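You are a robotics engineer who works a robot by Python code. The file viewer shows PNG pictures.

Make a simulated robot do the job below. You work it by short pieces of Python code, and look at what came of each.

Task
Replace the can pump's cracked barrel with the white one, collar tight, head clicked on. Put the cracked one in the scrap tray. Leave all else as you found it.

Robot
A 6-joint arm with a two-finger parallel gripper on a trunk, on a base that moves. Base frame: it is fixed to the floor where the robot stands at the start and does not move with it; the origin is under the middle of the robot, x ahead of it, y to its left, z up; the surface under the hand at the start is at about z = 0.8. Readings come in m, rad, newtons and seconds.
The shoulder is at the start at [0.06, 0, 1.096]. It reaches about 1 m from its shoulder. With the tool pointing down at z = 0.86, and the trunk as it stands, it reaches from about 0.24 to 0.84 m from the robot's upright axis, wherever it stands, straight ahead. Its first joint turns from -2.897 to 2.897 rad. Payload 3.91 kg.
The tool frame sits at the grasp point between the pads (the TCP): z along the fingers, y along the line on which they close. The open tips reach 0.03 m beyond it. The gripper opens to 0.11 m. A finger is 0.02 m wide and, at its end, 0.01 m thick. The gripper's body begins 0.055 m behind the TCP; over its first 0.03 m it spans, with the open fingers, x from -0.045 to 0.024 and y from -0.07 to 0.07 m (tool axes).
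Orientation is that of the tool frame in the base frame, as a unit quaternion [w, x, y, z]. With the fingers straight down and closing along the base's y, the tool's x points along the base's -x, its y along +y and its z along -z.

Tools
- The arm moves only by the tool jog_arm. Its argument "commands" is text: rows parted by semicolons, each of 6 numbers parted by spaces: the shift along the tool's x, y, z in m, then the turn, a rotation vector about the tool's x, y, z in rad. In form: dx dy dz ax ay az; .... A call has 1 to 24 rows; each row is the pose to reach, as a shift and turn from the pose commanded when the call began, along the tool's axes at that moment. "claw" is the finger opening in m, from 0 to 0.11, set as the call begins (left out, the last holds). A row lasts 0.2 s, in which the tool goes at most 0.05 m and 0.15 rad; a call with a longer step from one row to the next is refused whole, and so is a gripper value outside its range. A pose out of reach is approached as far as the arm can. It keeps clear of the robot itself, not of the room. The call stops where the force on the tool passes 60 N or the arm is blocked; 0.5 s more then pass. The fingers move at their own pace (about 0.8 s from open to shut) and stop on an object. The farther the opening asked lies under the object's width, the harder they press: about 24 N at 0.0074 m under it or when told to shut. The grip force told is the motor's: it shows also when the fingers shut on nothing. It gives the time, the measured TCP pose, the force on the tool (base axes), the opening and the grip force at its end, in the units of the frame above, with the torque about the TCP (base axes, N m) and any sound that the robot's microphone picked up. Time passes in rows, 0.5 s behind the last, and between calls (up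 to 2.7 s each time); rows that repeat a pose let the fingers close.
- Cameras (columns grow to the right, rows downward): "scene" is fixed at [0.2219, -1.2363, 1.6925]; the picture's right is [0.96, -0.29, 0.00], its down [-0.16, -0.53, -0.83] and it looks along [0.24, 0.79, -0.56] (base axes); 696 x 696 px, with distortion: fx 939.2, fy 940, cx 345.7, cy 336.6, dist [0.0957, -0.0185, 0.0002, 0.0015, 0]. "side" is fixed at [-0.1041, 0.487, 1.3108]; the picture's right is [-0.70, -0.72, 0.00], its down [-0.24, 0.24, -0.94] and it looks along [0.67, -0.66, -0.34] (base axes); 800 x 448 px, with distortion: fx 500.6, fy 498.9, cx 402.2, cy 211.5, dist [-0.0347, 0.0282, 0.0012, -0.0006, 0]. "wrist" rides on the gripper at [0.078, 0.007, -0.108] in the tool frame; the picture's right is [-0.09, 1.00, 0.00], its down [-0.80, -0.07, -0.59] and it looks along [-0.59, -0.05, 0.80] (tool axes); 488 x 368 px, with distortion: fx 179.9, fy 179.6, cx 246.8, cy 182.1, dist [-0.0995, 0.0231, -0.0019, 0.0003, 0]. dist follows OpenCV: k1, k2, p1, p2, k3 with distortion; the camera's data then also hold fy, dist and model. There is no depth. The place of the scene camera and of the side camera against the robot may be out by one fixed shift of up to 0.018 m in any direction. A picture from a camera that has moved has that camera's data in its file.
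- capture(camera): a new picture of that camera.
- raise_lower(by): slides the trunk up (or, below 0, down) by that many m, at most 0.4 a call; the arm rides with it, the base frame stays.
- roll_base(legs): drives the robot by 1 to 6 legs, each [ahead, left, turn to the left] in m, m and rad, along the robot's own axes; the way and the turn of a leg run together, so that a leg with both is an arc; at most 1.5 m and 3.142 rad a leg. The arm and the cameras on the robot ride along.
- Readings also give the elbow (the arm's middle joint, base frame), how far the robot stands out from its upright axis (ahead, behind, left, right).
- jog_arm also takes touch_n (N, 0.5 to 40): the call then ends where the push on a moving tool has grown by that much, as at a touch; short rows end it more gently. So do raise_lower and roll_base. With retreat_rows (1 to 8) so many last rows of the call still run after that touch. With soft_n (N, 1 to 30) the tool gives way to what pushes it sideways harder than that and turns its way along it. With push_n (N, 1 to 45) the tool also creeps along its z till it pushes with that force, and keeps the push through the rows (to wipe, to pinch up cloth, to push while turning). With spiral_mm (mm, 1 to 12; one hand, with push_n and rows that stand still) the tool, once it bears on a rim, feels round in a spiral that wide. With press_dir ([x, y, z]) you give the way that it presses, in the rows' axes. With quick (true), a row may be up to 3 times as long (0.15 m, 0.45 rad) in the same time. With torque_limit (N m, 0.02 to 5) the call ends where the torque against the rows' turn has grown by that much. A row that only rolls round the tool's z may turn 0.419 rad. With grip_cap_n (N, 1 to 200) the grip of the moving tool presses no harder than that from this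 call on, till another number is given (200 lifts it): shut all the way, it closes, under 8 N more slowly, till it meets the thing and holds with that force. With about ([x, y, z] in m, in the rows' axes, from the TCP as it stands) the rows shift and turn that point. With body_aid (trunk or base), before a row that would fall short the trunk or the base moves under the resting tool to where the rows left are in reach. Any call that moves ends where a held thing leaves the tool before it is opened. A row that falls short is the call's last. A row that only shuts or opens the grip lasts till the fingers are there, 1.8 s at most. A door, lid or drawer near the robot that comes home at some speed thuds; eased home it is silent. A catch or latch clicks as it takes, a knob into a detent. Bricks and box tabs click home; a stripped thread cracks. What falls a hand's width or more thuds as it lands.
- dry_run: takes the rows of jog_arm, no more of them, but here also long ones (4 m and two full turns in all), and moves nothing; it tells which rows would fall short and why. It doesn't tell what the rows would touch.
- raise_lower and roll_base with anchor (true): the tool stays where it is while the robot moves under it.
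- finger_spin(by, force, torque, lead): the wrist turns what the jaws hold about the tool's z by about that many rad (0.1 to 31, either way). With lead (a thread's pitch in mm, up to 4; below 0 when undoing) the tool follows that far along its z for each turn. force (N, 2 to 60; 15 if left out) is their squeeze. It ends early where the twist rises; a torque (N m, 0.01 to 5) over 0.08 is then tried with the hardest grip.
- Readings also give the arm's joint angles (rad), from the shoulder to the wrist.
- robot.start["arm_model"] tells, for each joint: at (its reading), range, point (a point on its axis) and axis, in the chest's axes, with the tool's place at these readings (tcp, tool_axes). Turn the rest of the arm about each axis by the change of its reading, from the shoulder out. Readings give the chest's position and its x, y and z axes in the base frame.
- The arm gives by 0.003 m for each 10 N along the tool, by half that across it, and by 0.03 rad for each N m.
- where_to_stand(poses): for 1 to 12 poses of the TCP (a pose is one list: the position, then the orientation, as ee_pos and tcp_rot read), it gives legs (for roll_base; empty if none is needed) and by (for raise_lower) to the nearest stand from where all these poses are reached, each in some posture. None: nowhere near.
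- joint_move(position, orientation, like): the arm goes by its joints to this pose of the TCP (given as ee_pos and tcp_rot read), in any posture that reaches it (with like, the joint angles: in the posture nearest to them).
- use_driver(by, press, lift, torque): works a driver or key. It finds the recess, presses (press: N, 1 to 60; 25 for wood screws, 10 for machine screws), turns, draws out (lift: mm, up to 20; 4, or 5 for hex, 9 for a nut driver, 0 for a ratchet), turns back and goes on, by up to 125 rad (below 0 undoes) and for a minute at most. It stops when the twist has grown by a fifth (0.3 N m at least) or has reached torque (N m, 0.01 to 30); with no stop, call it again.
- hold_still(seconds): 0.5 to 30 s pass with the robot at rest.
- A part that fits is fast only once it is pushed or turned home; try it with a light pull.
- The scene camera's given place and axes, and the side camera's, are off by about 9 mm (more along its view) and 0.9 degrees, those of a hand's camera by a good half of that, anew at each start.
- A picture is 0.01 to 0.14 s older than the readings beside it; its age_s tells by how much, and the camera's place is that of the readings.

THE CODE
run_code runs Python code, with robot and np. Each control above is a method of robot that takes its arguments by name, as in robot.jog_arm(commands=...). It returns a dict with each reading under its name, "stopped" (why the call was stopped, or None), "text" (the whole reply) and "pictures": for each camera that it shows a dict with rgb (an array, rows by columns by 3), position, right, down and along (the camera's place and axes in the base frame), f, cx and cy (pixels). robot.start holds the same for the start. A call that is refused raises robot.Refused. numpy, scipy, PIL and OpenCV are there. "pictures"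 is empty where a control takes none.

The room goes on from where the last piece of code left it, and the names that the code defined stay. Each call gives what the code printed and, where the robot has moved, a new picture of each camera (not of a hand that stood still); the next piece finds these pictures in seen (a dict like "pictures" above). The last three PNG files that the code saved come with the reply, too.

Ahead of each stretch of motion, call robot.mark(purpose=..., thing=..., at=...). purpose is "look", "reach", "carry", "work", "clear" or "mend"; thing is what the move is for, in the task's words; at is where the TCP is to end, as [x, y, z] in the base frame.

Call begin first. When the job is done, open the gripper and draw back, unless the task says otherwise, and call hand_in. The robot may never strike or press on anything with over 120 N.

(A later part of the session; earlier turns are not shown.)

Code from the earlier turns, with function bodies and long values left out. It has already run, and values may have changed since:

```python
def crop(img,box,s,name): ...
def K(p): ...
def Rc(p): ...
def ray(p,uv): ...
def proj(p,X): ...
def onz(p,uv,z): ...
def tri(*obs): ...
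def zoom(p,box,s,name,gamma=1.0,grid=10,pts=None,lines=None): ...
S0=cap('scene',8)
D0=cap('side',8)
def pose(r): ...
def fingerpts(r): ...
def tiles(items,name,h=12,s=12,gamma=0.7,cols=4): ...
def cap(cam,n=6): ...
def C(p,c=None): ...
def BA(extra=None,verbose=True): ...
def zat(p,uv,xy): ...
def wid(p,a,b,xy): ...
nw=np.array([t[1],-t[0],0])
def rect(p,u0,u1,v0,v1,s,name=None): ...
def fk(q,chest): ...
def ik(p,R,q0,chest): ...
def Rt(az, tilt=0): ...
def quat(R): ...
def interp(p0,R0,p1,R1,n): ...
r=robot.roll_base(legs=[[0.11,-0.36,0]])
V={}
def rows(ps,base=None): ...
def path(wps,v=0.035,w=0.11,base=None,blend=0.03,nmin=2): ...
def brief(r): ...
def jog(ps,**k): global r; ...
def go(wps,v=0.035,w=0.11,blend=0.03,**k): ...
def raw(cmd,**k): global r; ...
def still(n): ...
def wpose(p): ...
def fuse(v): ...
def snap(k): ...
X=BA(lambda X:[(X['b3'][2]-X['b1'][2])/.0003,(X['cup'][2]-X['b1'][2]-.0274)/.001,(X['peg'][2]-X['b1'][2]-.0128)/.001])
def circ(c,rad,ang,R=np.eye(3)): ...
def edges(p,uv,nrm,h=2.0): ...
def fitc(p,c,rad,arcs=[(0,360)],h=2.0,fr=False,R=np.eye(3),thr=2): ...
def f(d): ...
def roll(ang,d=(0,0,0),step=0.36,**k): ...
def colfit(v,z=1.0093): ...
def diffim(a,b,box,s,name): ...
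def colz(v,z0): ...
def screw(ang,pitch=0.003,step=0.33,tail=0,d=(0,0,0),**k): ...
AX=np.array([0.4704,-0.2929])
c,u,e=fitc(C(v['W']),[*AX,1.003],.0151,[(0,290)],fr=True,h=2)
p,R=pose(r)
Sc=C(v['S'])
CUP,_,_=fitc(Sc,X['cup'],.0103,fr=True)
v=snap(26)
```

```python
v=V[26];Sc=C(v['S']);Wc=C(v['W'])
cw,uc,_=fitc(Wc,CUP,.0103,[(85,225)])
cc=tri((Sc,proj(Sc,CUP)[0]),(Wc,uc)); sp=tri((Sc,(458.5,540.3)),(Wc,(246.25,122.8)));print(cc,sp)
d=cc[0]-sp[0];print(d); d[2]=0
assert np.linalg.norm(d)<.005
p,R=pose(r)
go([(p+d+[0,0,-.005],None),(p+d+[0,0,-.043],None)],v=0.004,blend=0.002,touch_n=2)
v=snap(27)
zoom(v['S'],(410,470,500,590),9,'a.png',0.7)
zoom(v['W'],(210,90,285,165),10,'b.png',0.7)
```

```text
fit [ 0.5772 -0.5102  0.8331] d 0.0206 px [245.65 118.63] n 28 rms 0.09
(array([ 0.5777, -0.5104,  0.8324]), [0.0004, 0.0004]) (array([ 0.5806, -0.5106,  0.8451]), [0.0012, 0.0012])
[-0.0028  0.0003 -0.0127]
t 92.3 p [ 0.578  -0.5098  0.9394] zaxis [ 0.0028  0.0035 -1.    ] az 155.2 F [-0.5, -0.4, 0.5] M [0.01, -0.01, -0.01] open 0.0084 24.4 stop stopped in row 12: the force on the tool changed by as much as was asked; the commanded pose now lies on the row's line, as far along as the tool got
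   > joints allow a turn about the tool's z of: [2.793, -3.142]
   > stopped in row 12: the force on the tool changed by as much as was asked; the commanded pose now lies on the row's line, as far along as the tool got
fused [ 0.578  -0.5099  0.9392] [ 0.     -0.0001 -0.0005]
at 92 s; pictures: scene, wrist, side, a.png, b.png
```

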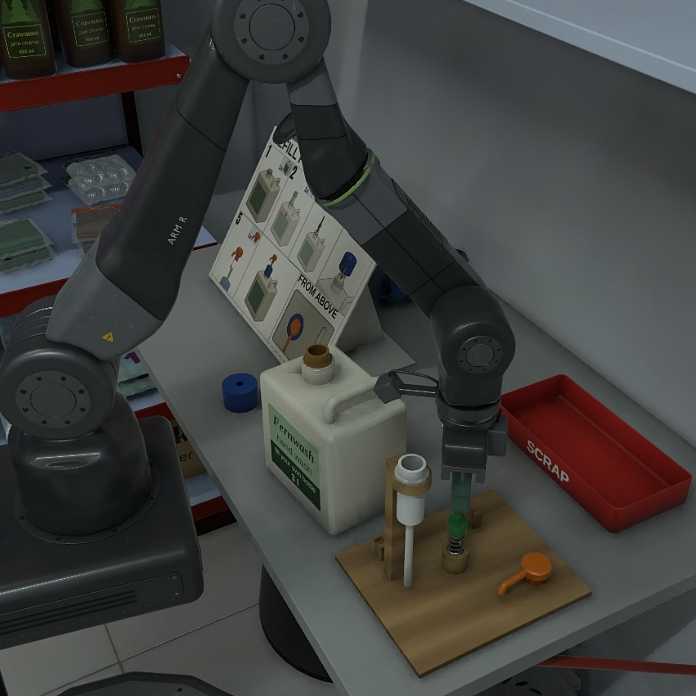

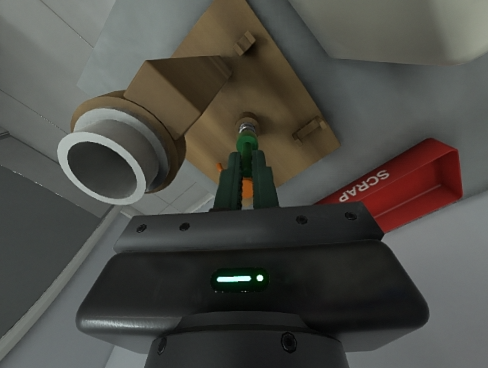

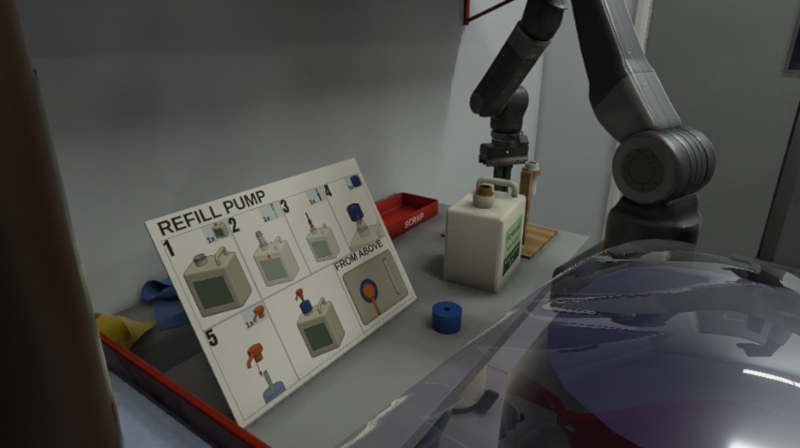

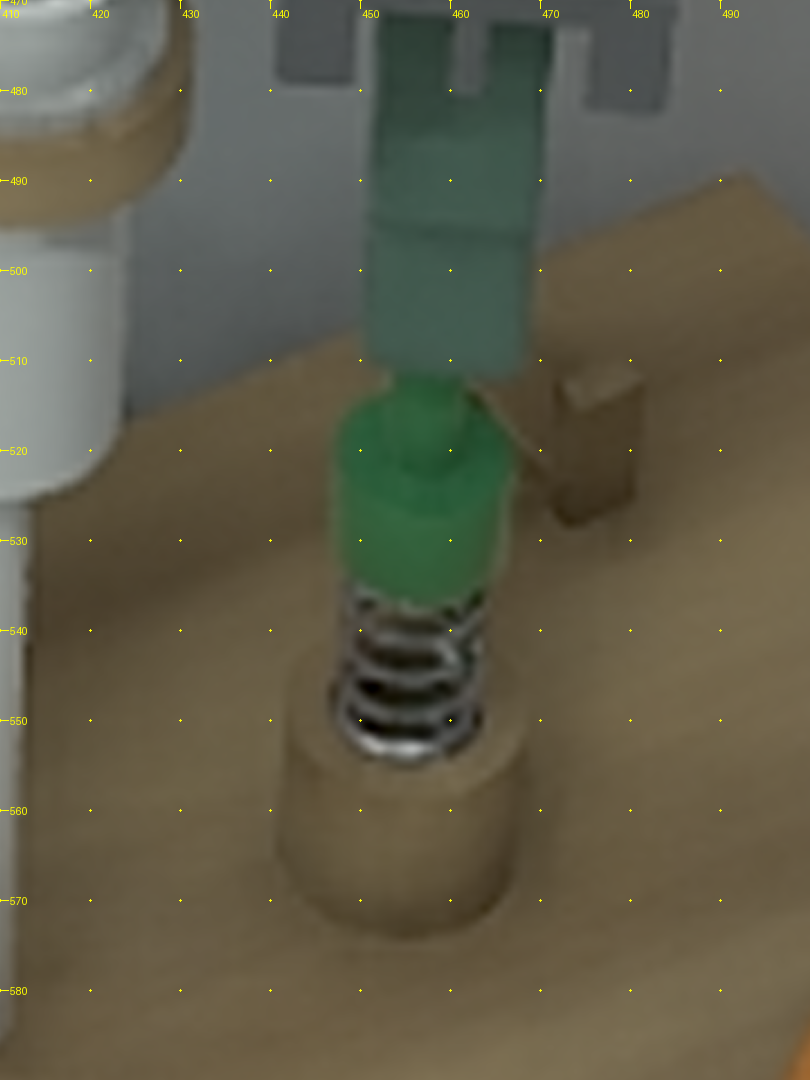

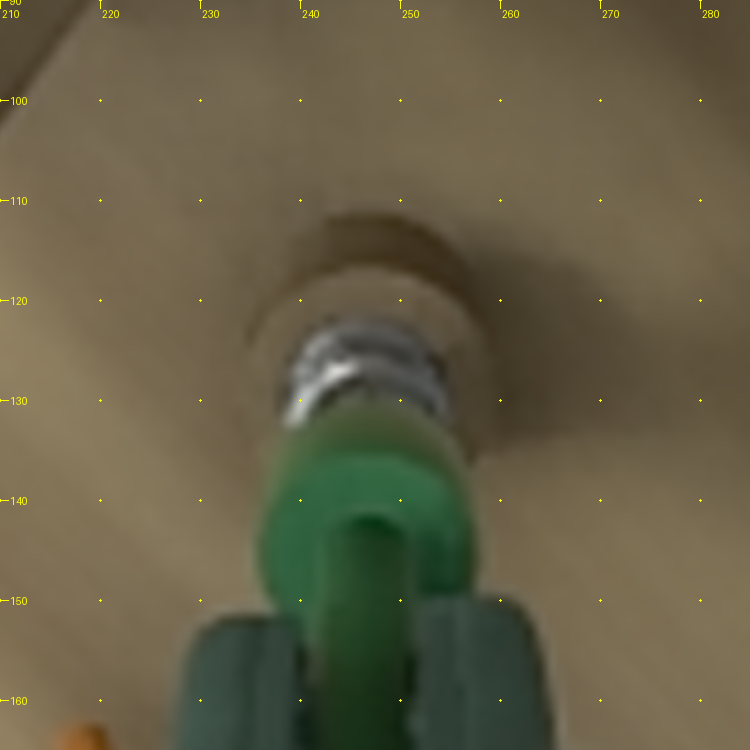

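```python
PLPARK=V[27]['p'].copy()
v=V[27];Sc=C(v['S'])
_,us,_=fitc(Sc,[*AX,1.003],.0118,fr=True)
_,uw,_=fitc(C(V[23]['W']),[*AX,1.003],.0151,[(0,290)],fr=True)
OLD=tri((Sc,us),(C(V[23]['W']),uw));print(OLD)
RG=Rt(115,50); corner=np.array([*AX,0.9922]); PG=corner-RG@[.01,0,.03]; print(PG)
# barrel top centre and axis in the tool frame
BT=RG.T@(np.array([*AX,1.003])-PG); BA_=RG.T@np.array([0,0,-1.])
tr=[onz(Sc,uv,0.841) for uv in [(494.5,398),(560.5,372.5),(617,510.5),(691,472.5)]];print(tr)
TC=np.mean(tr,0);TD=(tr[0]+tr[1]-tr[2]-tr[3]);TD/=np.linalg.norm(TD);taz=np.degrees(np.arctan2(TD[1],TD[0]));print(TC,TD,taz)
RP=Rt(taz,-36); top=np.r_[(TC-0.082*TD)[:2],0.8025+0.0185]; PP=top-RP@BT; print(PP,RP@BA_,top+.188*RP@BA_)
for n,pt in dict(f1=(-.01,0,.03),f2=(.01,0,.03),b=(-.024,0,-.055),m=(-.045,0,-.065)).items(): q=PP+RP@pt;print(n,q,(q-TC)@TD)
def chest(): return np.array(r['chest position']),np.array(r['chest axes']).T
def chk(ps):
    q=np.array(r['joint angles'])
    for i,(a,B) in enumerate(ps):
        q,e=ik(a,B,q,chest())
        if i%4==0 or i==len(ps)-1 or e>1e-3: J=fk(q,chest())[2];print(i,a.round(3),q.round(2),round(e,4),'elb',J[3].round(2),'wr',J[5].round(2))
p,R=pose(r)
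chk(path([([p[0],p[1],1.09],None),(PG+[0,0,.07],RG),(PG,None),(PG+[0,0,.2],None),(PP+[0,0,.2],RP),(PP,None)]))
zoom(v['S'],(480,360,696,545),5,'a.png',0.7)
```

```text
fit [ 0.4704 -0.2929  1.003 ] d 0.0237 px [316.86 349.72] n 70 rms 0.10
  fit [ 0.4701 -0.2935  1.003 ] d 0.0301 px [246.22 136.93] n 44 rms 0.13
(array([ 0.4702, -0.2934,  1.0034]), [0.0001, 0.0001])
[ 0.4634 -0.2779  1.0191]
[array([ 0.7417, -0.2649,  0.841 ]), array([ 0.8616, -0.2375,  0.841 ]), array([ 0.7903, -0.5179,  0.841 ]), array([ 0.9166, -0.4843,  0.841 ])]
[ 0.8276 -0.3761  0.841 ] [-0.2031  0.9792 -0.    ] 101.71801893205061
[ 0.8473 -0.4711  0.8386] [-0.2026  0.9768 -0.0698] [ 0.8061 -0.2728  0.8079]
f1 [ 0.8453 -0.4617  0.8085] -0.087406648144693
f2 [ 0.842  -0.4459  0.8202] -0.07122630825719405
b [ 0.8578 -0.5217  0.869 ] -0.14869463251080242
m [ 0.8624 -0.5441  0.8648] -0.17156184191560112
0 [ 0.578 -0.51   0.955] [0.18 0.67 0.   1.75 0.01 0.72 0.24] 0.0 elb [ 0.39 -0.41  1.46] wr [ 0.58 -0.51  1.16]
4 [ 0.575 -0.503  1.083] [ 0.16  0.42  0.    1.67 -0.01  1.03  0.29] 0.0 elb [ 0.3  -0.39  1.51] wr [ 0.57 -0.5   1.29]
8 [ 0.53  -0.413  1.09 ] [-0.23  0.22  0.    2.04 -0.49  0.78  1.27] 0.0 elb [ 0.21 -0.36  1.53] wr [ 0.49 -0.35  1.28]
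12 [ 0.486 -0.323  1.089] [-0.72  0.27  0.    2.18 -0.83  1.05  2.26] 0.0 elb [ 0.22 -0.32  1.52] wr [ 0.42 -0.21  1.25]
16 [ 0.463 -0.278  1.063] [-0.94  0.44  0.    2.16 -0.81  1.2   2.64] 0.0 elb [ 0.25 -0.26  1.51] wr [ 0.4  -0.14  1.19]
20 [ 0.464 -0.278  1.199] [-0.94  0.16  0.    1.97 -0.73  1.54  2.31] 0.0 elb [ 0.18 -0.35  1.53] wr [ 0.4  -0.14  1.33]
24 [ 0.566 -0.33   1.171] [-0.48  0.24  0.    1.78 -0.51  1.18  1.86] 0.0 elb [ 0.22 -0.34  1.53] wr [ 0.53 -0.25  1.35]
28 [ 0.672 -0.383  1.121] [-0.12  0.51  0.    1.42 -0.04  1.16  1.35] 0.0 elb [ 0.33 -0.35  1.5 ] wr [ 0.66 -0.38  1.33]
32 [ 0.778 -0.436  1.071] [0.12 0.87 0.   0.91 0.34 1.48 1.12] 0.0 elb [ 0.47 -0.4   1.41] wr [ 0.79 -0.51  1.26]
36 [ 0.847 -0.471  0.984] [0.23 1.24 0.   0.48 0.57 1.7  1.13] 0.0 elb [ 0.55 -0.46  1.28] wr [ 0.87 -0.59  1.15]
40 [ 0.847 -0.471  0.854] [0.23 1.42 0.   0.46 0.56 1.56 1.04] 0.0 elb [ 0.58 -0.46  1.21] wr [ 0.87 -0.59  1.02]
41 [ 0.847 -0.471  0.839] [0.23 1.44 0.   0.45 0.56 1.55 1.03] 0.0 elb [ 0.58 -0.46  1.2 ] wr [ 0.87 -0.59  1.  ]
at 92 s; pictures: a.png
```

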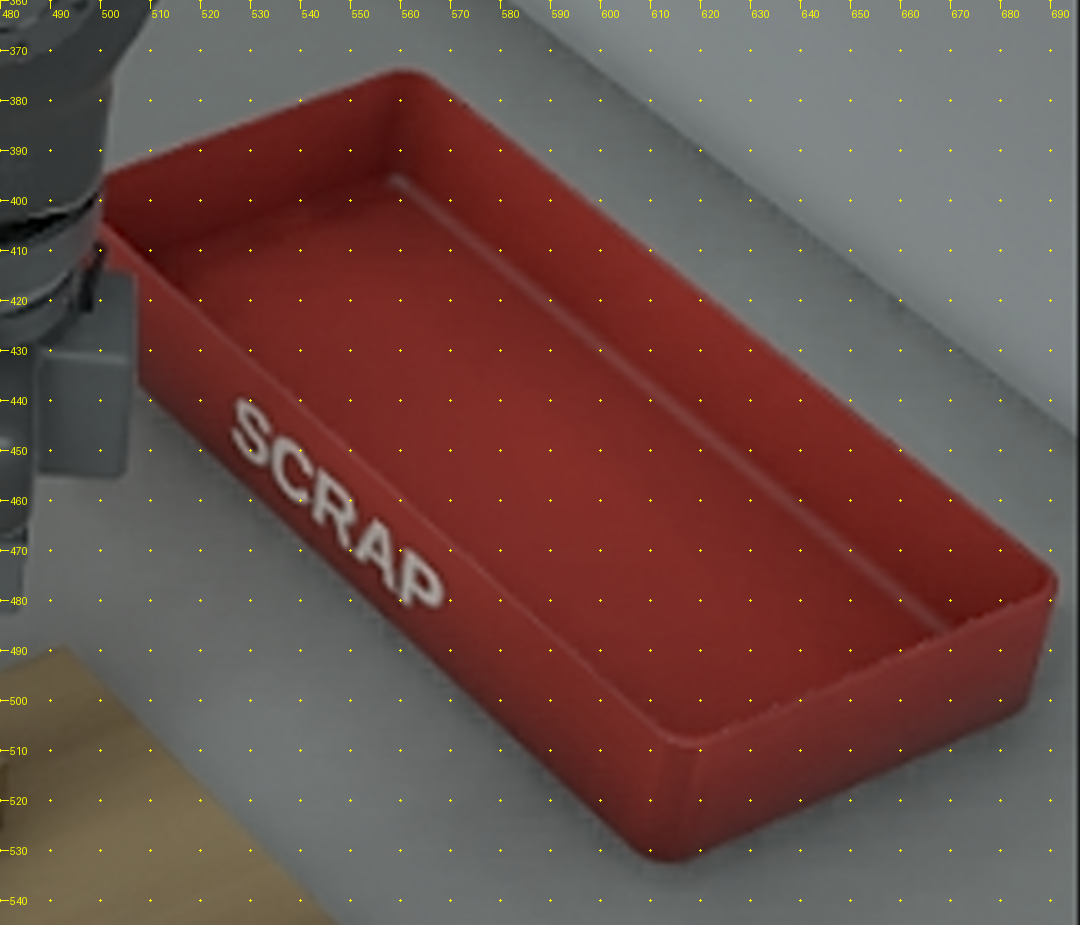

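```python
p,R=pose(r)
robot.mark(purpose='clear',thing='plunger',at=list(p))
raw(still(1),claw=0.054)
robot.mark(purpose='reach',thing='cracked barrel',at=list(PG))
p,R=pose(r)
ps=path([([p[0],p[1],1.08],None),(PG+[0,0,.075],RG),(PG+[0,0,.022],None)],w=0.12,blend=0.04)
print(len(ps),robot.dry_run(commands=rows(ps))['text'])
jog(ps)
v=snap(28)
def padpts(v,o=None):
    o=v['r']['opening']/2 if o is None else o
    return np.array([v['p']+v['R']@[x,s*o,.03] for s in(-1,1) for x in(-.01,.01)])
zoom(v['S'],(265,290,365,390),9,'a.png',0.7,pts=proj(C(v['S']),padpts(v)))
zoom(v['W'],(195,100,295,190),9,'b.png',0.7,pts=proj(C(v['W']),circ([*AX,1.003],.0151,np.arange(0,360,20))))
zoom(v['W'],(0,0,488,368),2.5,'c.png',0.7,grid=50)
```

```text
t 93.9 p [ 0.5769 -0.5104  0.9412] zaxis [ 0.0004  0.002  -1.    ] az 154.7 F [-0.1, -0.7, 0.7] M [-0.01, 0.0, 0.01] open 0.0538 0.0 stop None
   > mean force: [-0.02, -0.06, -0.05]
   > joints allow a turn about the tool's z of: [2.793, -3.142]
16 every row is in reach
t 98.3 p [ 0.461  -0.2783  1.0388] zaxis [ 0.329  -0.6898 -0.645 ] az 115.1 F [0.4, 0.3, 0.0] M [-0.01, 0.01, 0.0] open 0.0538 0.0 stop None
   > joints allow a turn about the tool's z of: [0.175, -5.585]
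fused [ 0.4611 -0.2785  1.0384] [ 0.0002 -0.0003 -0.0007]
at 98 s; pictures: scene, wrist, side, a.png, b.png, c.png
```

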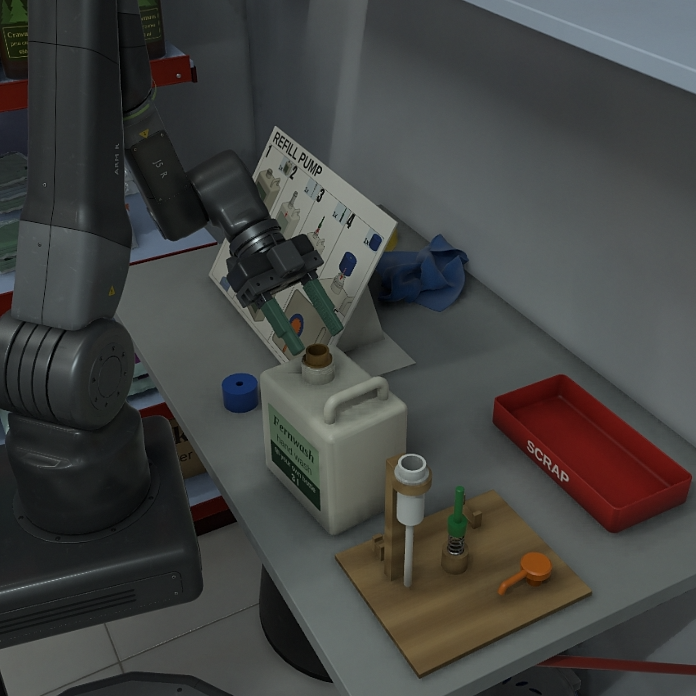

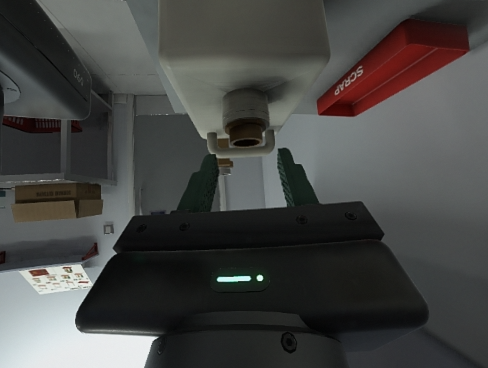

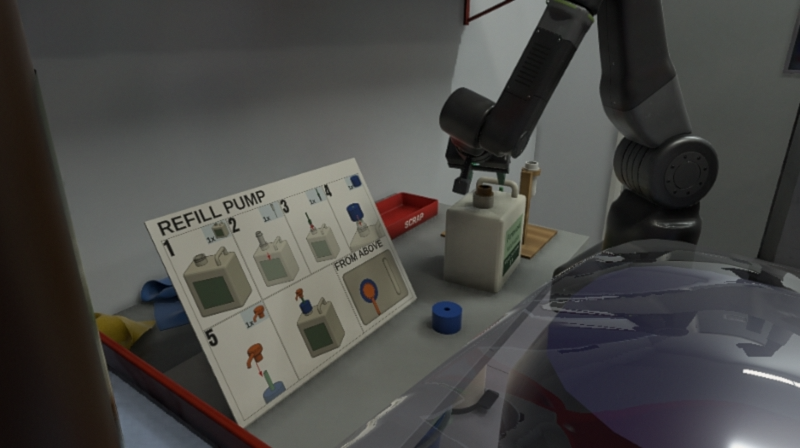

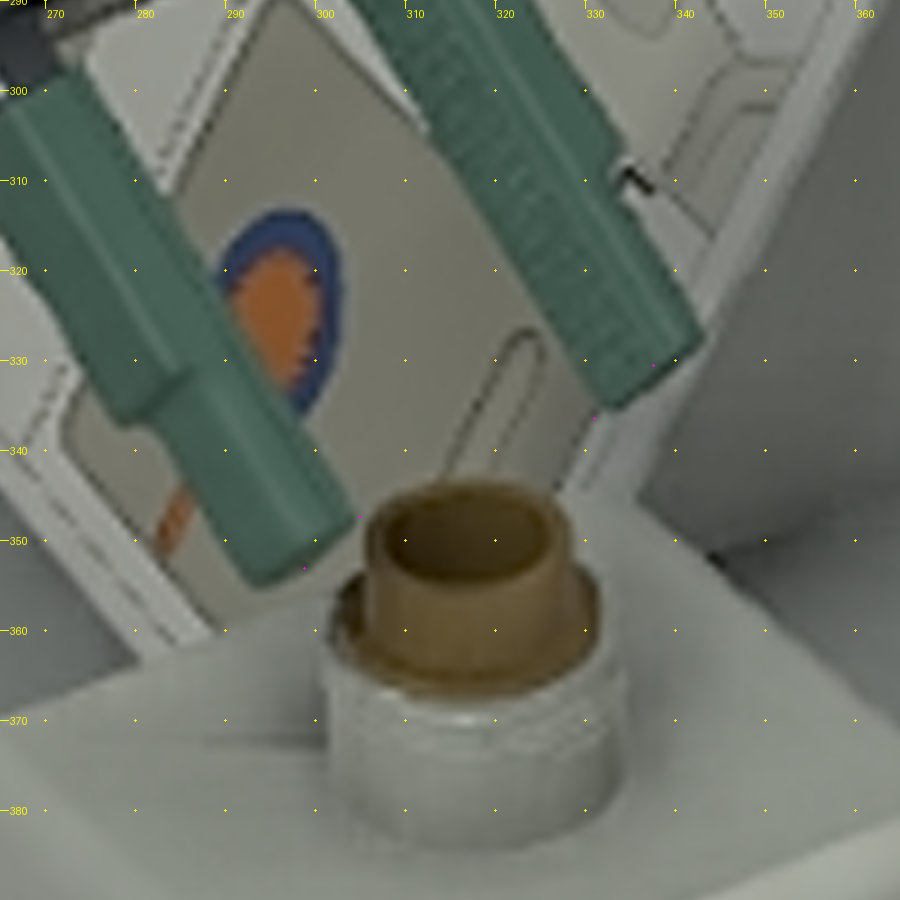

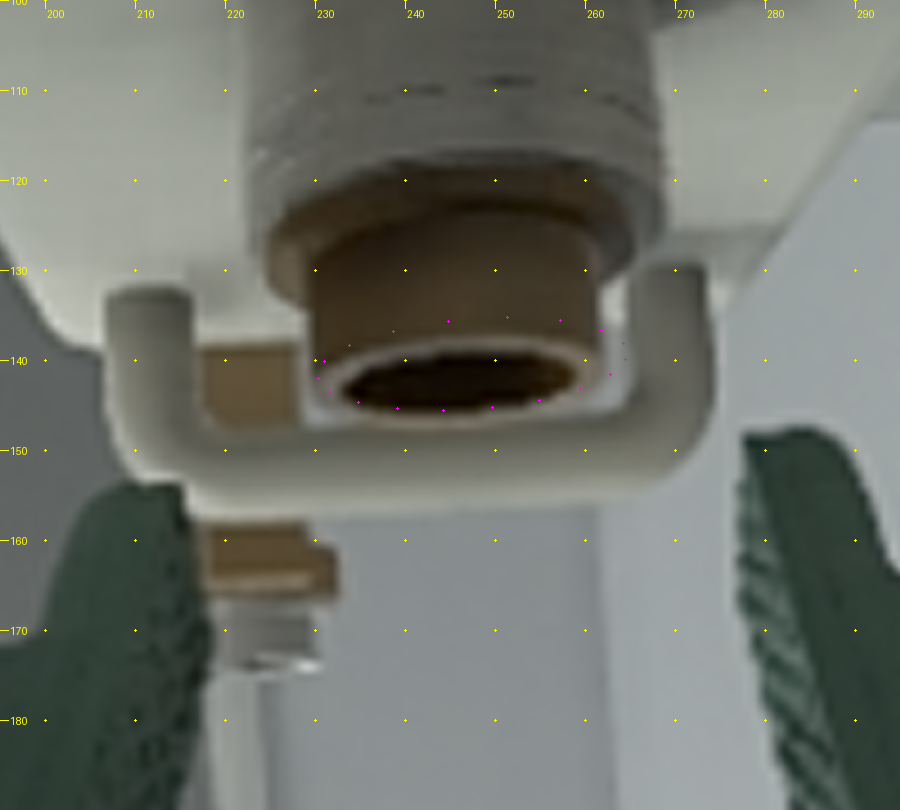

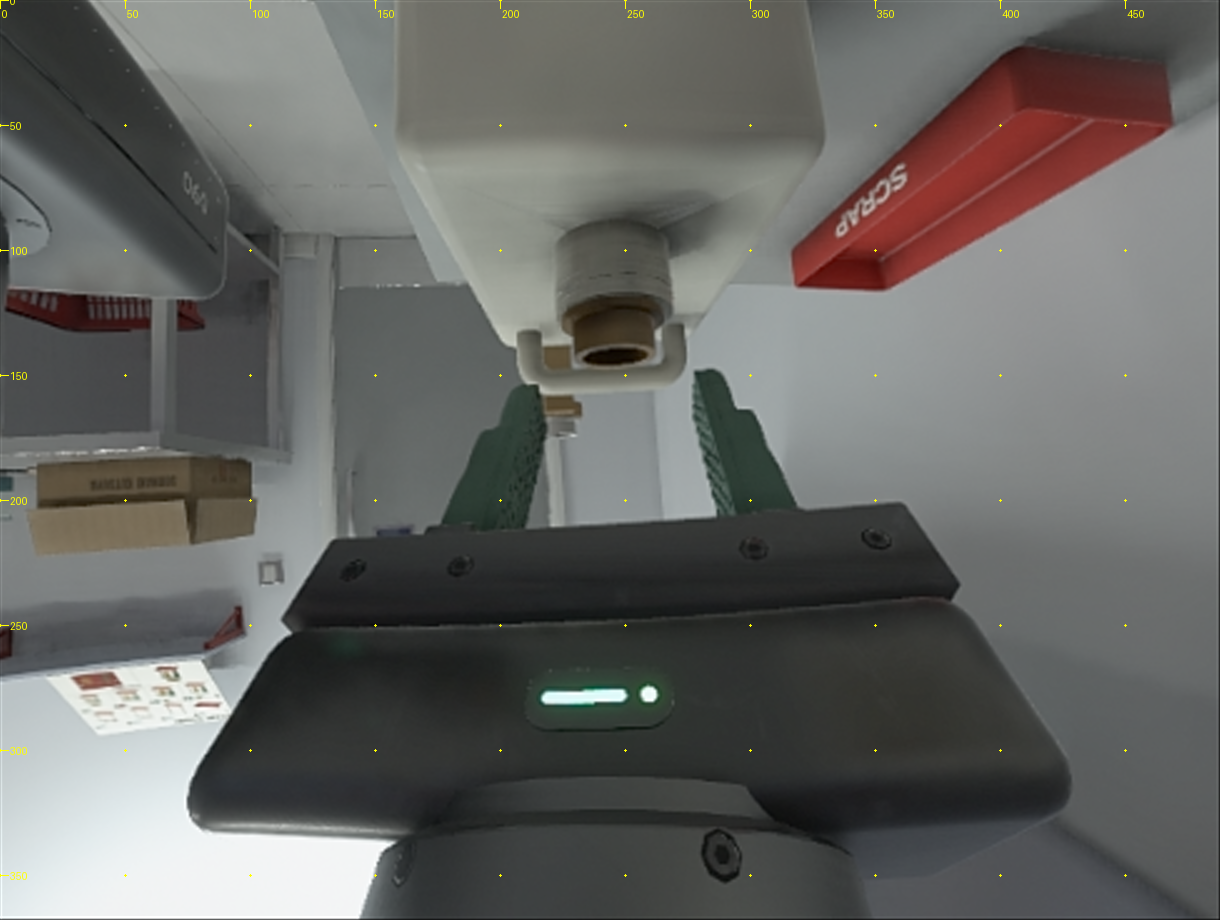

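```python
v=V[28];Wc=C(v['W'])
b=zat(Wc,(246.0,142.5),AX);print(b)
cn=v['p']+v['R']@[.01,0,.03];print(cn)
d=b+[0,0,-0.0112]-cn;print(d)
p,R=pose(r)
go([(p+d,None)],v=0.007,claw=0.046)
v=snap(29)
zoom(v['S'],(275,310,355,390),11,'a.png',0.7,pts=proj(C(v['S']),padpts(v)))
zoom(v['W'],(205,115,285,185),12,'b.png',0.7,pts=proj(C(v['W']),padpts(v,.015)))
```

```text
[ 0.4691 -0.2934  1.0043]
[ 0.4682 -0.2934  1.0115]
[ 0.0009 -0.0001 -0.0183]
t 99.7 p [ 0.4624 -0.2769  1.0199] zaxis [ 0.3318 -0.6925 -0.6406] az 115.2 F [0.0, -0.7, -0.6] M [0.01, 0.01, 0.01] open 0.0456 0.0 stop None
   > joints allow a turn about the tool's z of: [0.175, -5.76]
fused [ 0.4628 -0.2779  1.0201] [ 0.0008 -0.0019  0.0004]
at 100 s; pictures: scene, wrist, side, a.png, b.png
```

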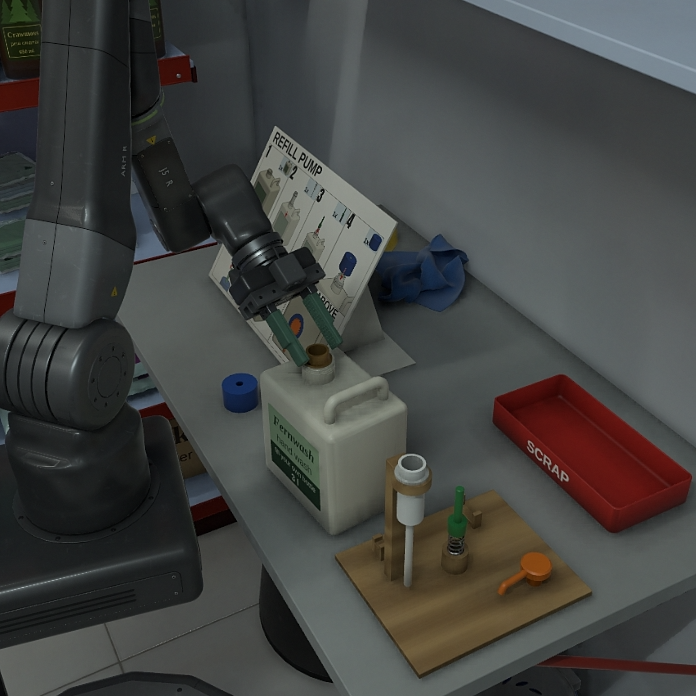

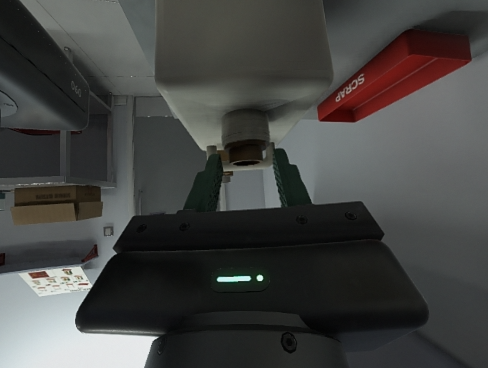

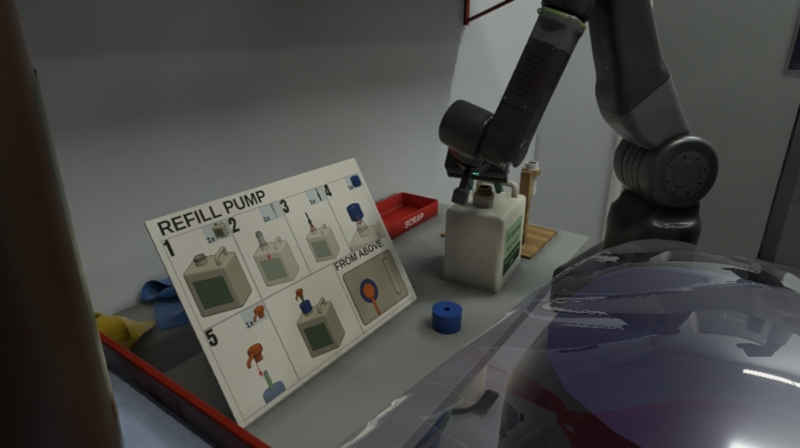

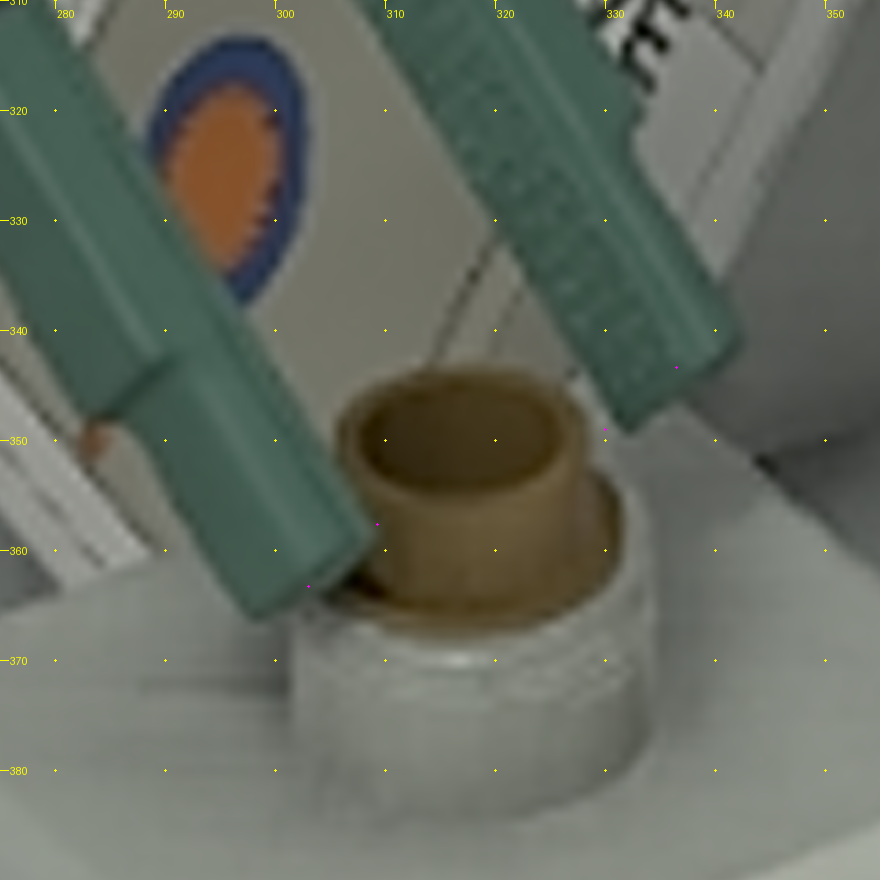

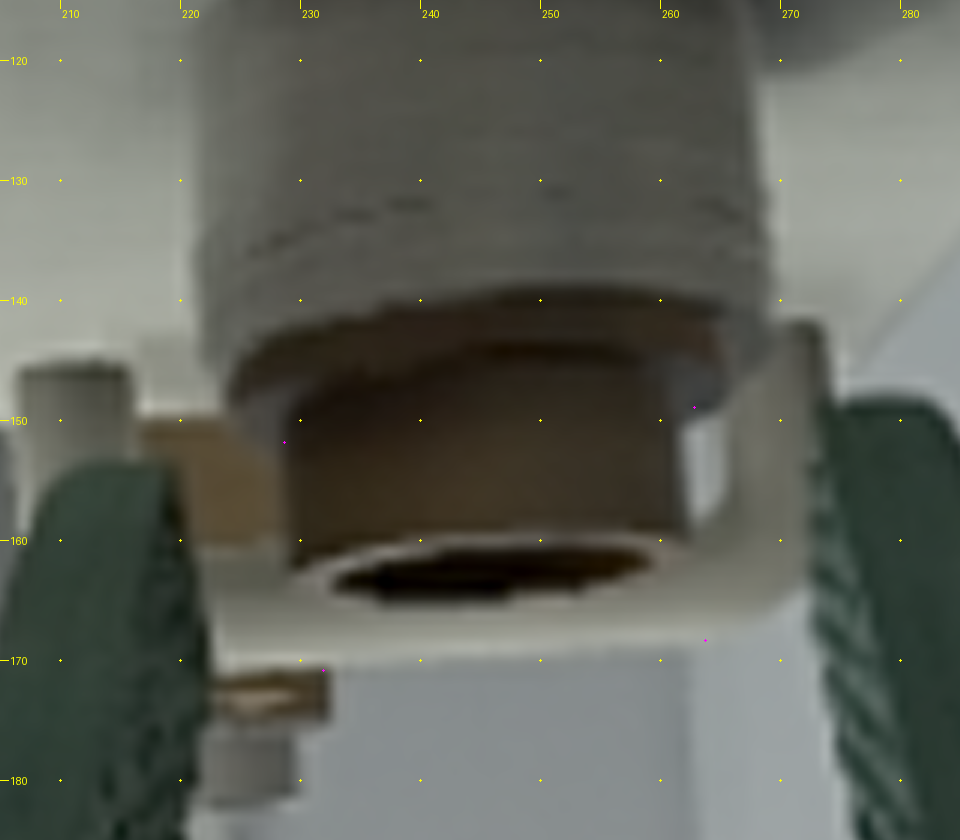

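```python
raw(still(1),claw=0.0)
v=snap(30); OLDGRIP=(v['p'].copy(),v['R'].copy())
assert 0.026<r['opening']<0.032
robot.mark(purpose='carry',thing='cracked barrel',at=list(PP))
p,R=pose(r)
go([(p+[0,0,.07],None)],v=0.01,touch_n=7)
v=snap(31)
zoom(V[30]['W'],(195,60,295,185),7,'a.png',0.7)
zoom(v['W'],(195,60,295,185),7,'b.png',0.7)
zoom(v['S'],(265,260,375,400),7,'c.png',0.7)
```

```text
t 100.8 p [ 0.4631 -0.2786  1.0195] zaxis [ 0.3309 -0.6885 -0.6453] az 115.1 F [0.2, 0.4, 0.9] M [-0.03, 0.01, 0.0] open 0.0287 24.2 stop None
   > mean force: [-0.07, 0.27, 0.77]
   > joints allow a turn about the tool's z of: [0.175, -5.76]
fused [ 0.4627 -0.2779  1.0195] [-0.0007  0.0015  0.0001]
t 104.1 p [ 0.4631 -0.2789  1.0906] zaxis [ 0.3302 -0.6862 -0.6481] az 115.1 F [0.4, -0.1, -0.5] M [0.02, -0.02, -0.01] open 0.0287 23.9 stop None
   > joints allow a turn about the tool's z of: [0.349, -5.585]
fused [ 0.4628 -0.2786  1.0908] [-0.0005  0.0006  0.0004]
at 104 s; pictures: scene, wrist, side, a.png, b.png, c.png
```

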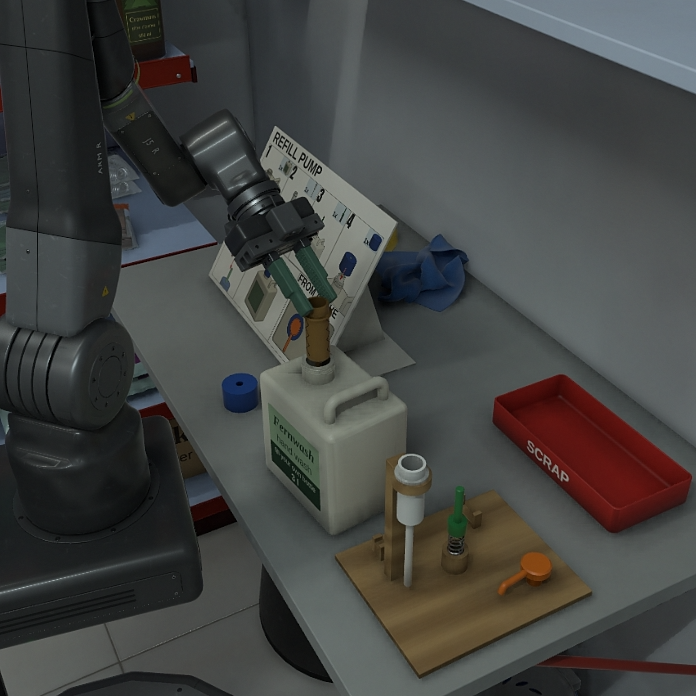

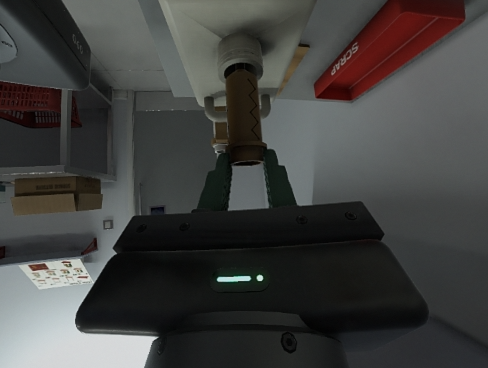

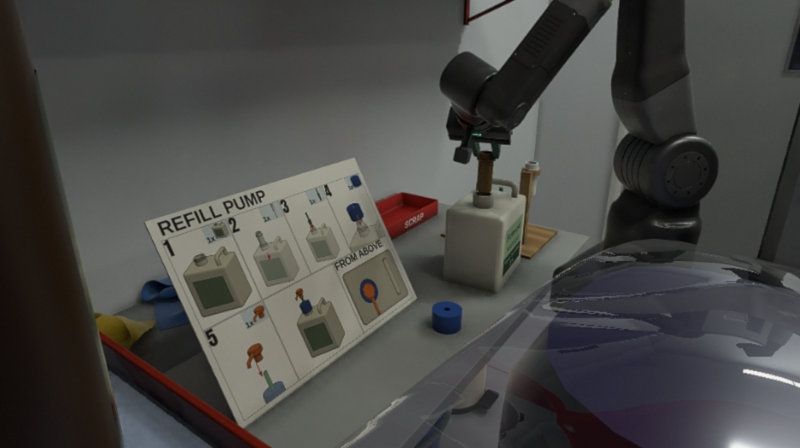

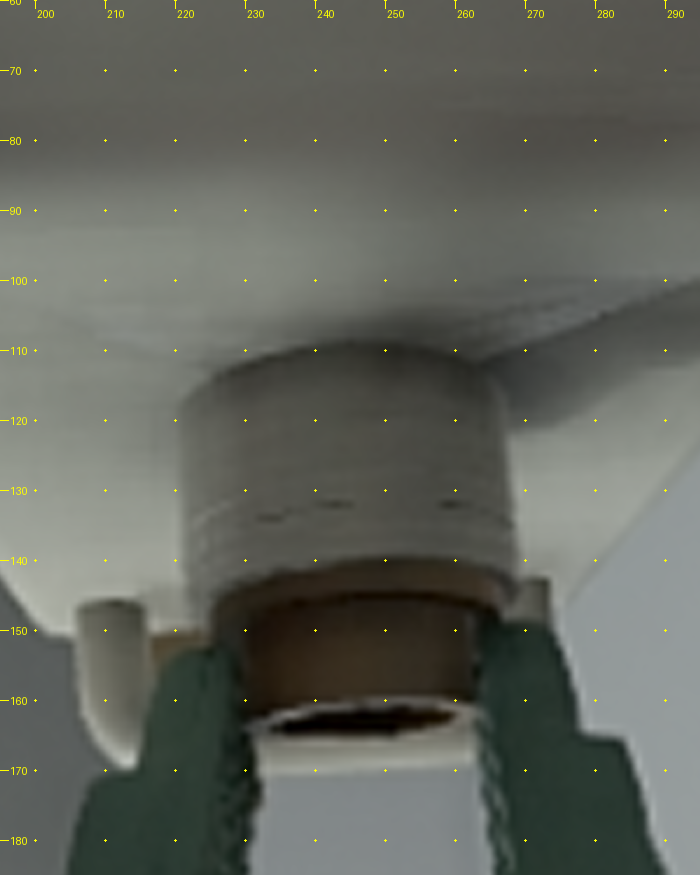

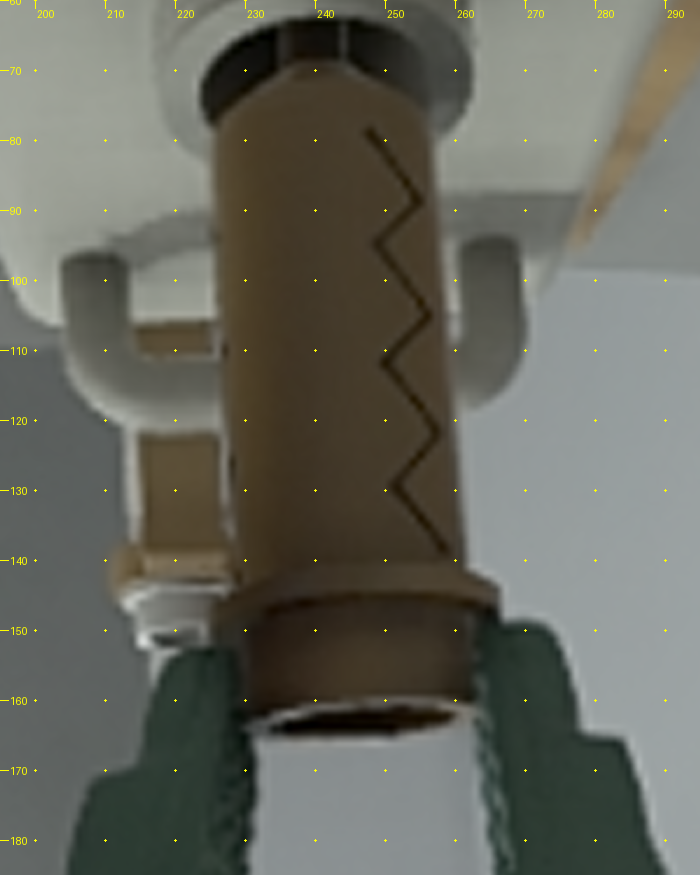

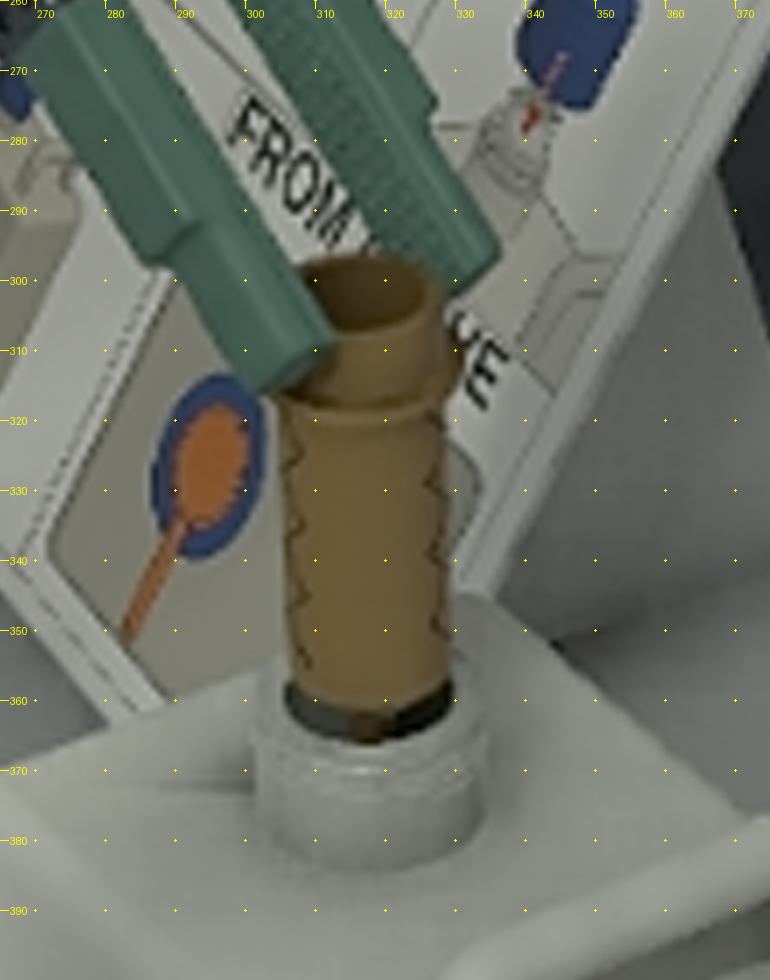

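```python
NECK,_,_=fitc(C(V[31]['S']),[*AX,.988],.0155,[(170,245),(270,340)],fr=True)
pg,Rg=OLDGRIP; BT=Rg.T@(np.array([*AX,1.0035])-pg); BA_=Rg.T@np.array([0,0,-1.])
top=np.r_[(TC-0.085*TD)[:2],0.8025+0.0185]; PP=top-RP@BT
p,R=pose(r)
ps=path([(p+[0,0,.135],None),([.55,-.345,1.185],Rt(109,18)),([.66,-.42,1.03],Rt(104,-18)),(PP+[0,0,.11],RP),(PP+[0,0,.022],None)],v=0.036,w=0.11,blend=0.03)
print(len(ps)); q=np.array(r['joint angles'])
for a,B in ps:
    q,e=ik(a,B,q,chest());J=fk(q,chest())[2]
    print(a.round(3),'tip',(a+B@(BT+.188*BA_)).round(3),'wr d %.2f z %.2f'%(.8916-nw@J[5],J[5][2]),'elb d %.2f z %.2f'%(.8916-nw@J[3],J[3][2]),round(e,4))
print(robot.dry_run(commands=rows(ps))['text'])
```

```text
fit [ 0.4713 -0.2923  0.988 ] d 0.0316 px [317.69 358.97] n 29 rms 0.10
24
[ 0.463 -0.279  1.107] tip [ 0.471 -0.293  0.902] wr d 0.53 z 1.24 elb d 0.73 z 1.52 0.0
[ 0.463 -0.279  1.135] tip [ 0.471 -0.293  0.931] wr d 0.53 z 1.27 elb d 0.75 z 1.52 0.0
[ 0.463 -0.279  1.17 ] tip [ 0.471 -0.293  0.966] wr d 0.53 z 1.30 elb d 0.77 z 1.53 0.0
[ 0.464 -0.28   1.206] tip [ 0.471 -0.293  1.002] wr d 0.53 z 1.34 elb d 0.79 z 1.53 0.0
[ 0.48  -0.291  1.217] tip [ 0.479 -0.286  1.013] wr d 0.51 z 1.37 elb d 0.80 z 1.53 0.0
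[ 0.496 -0.304  1.21 ] tip [ 0.488 -0.279  1.007] wr d 0.49 z 1.37 elb d 0.80 z 1.53 0.0
[ 0.513 -0.317  1.202] tip [ 0.497 -0.271  1.003] wr d 0.47 z 1.38 elb d 0.79 z 1.53 0.0
[ 0.53  -0.33   1.194] tip [ 0.507 -0.264  1.002] wr d 0.45 z 1.38 elb d 0.78 z 1.53 0.0
[ 0.547 -0.342  1.183] tip [ 0.518 -0.258  0.999] wr d 0.43 z 1.38 elb d 0.76 z 1.53 0.0
[ 0.565 -0.355  1.164] tip [ 0.531 -0.252  0.99 ] wr d 0.41 z 1.36 elb d 0.74 z 1.52 0.0
[ 0.584 -0.368  1.137] tip [ 0.547 -0.247  0.976] wr d 0.39 z 1.34 elb d 0.71 z 1.52 0.0
[ 0.603 -0.381  1.111] tip [ 0.563 -0.244  0.964] wr d 0.37 z 1.32 elb d 0.68 z 1.51 0.0
[ 0.621 -0.394  1.084] tip [ 0.579 -0.242  0.954] wr d 0.36 z 1.29 elb d 0.64 z 1.50 0.0
[ 0.64  -0.406  1.058] tip [ 0.597 -0.241  0.945] wr d 0.34 z 1.26 elb d 0.61 z 1.48 0.0
[ 0.662 -0.419  1.033] tip [ 0.618 -0.243  0.938] wr d 0.32 z 1.23 elb d 0.57 z 1.46 0.0
[ 0.691 -0.429  1.016] tip [ 0.647 -0.247  0.933] wr d 0.29 z 1.21 elb d 0.54 z 1.44 0.0
[ 0.723 -0.438  1.003] tip [ 0.679 -0.252  0.93 ] wr d 0.26 z 1.19 elb d 0.52 z 1.41 0.0
[ 0.754 -0.447  0.989] tip [ 0.711 -0.257  0.926] wr d 0.23 z 1.17 elb d 0.49 z 1.38 0.0
[ 0.786 -0.456  0.976] tip [ 0.743 -0.263  0.923] wr d 0.20 z 1.15 elb d 0.47 z 1.35 0.0
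[ 0.817 -0.465  0.962] tip [ 0.775 -0.269  0.92 ] wr d 0.18 z 1.13 elb d 0.45 z 1.31 0.0
[ 0.843 -0.473  0.94 ] tip [ 0.802 -0.275  0.907] wr d 0.15 z 1.11 elb d 0.43 z 1.27 0.0
[ 0.847 -0.474  0.905] tip [ 0.806 -0.276  0.874] wr d 0.15 z 1.07 elb d 0.42 z 1.24 0.0
[ 0.847 -0.474  0.877] tip [ 0.806 -0.276  0.845] wr d 0.15 z 1.04 elb d 0.42 z 1.22 0.0
[ 0.847 -0.474  0.861] tip [ 0.806 -0.276  0.829] wr d 0.15 z 1.03 elb d 0.42 z 1.21 0.0
every row is in reach
at 104 s; pictures: scene, wrist, side
```

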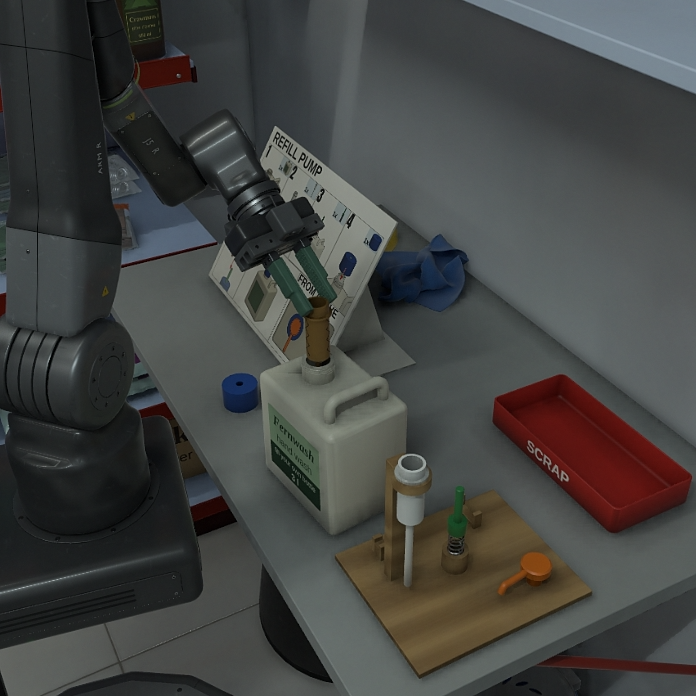

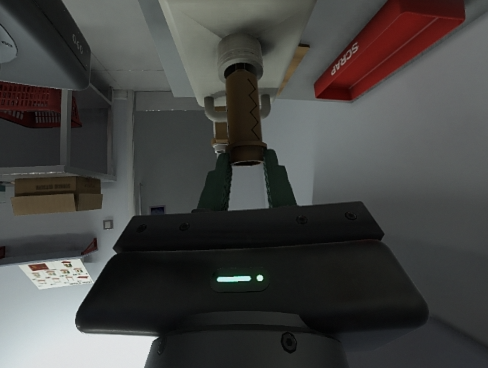

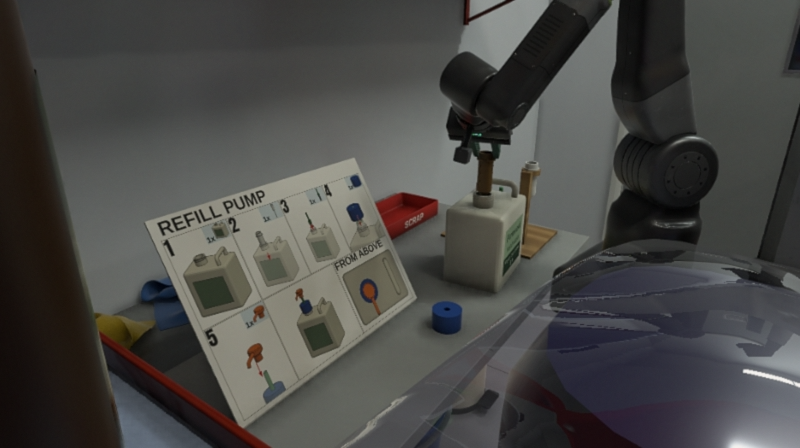

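```python
Wc=C(V[28]['W'])
bk=tri((Wc,(374,239)),(C(D0),(465,24)));print(bk,nw@bk[0])
for uv in[(425,330),(470,363)]:
    o,d=ray(Wc,uv); q=o+d*((.8916-nw@o)/(nw@d));print(q,'depth',.8916-nw@onz(C(S0),(695,92),q[2]))
zoom(V[28]['W'],(330,220,488,368),6,'a.png',0.5)
zoom(V[31]['W'],(330,180,488,368),6,'b.png',0.5)
```

```text
(array([ 0.7247, -0.4237,  1.2359]), [0.0968, 0.0968]) 0.6306618427510498
[ 0.9865 -0.4028  1.4472] depth 0.3849573325416207
[ 0.9733 -0.3351  1.4543] depth 0.4006329410235974
at 104 s; pictures: a.png, b.png
```

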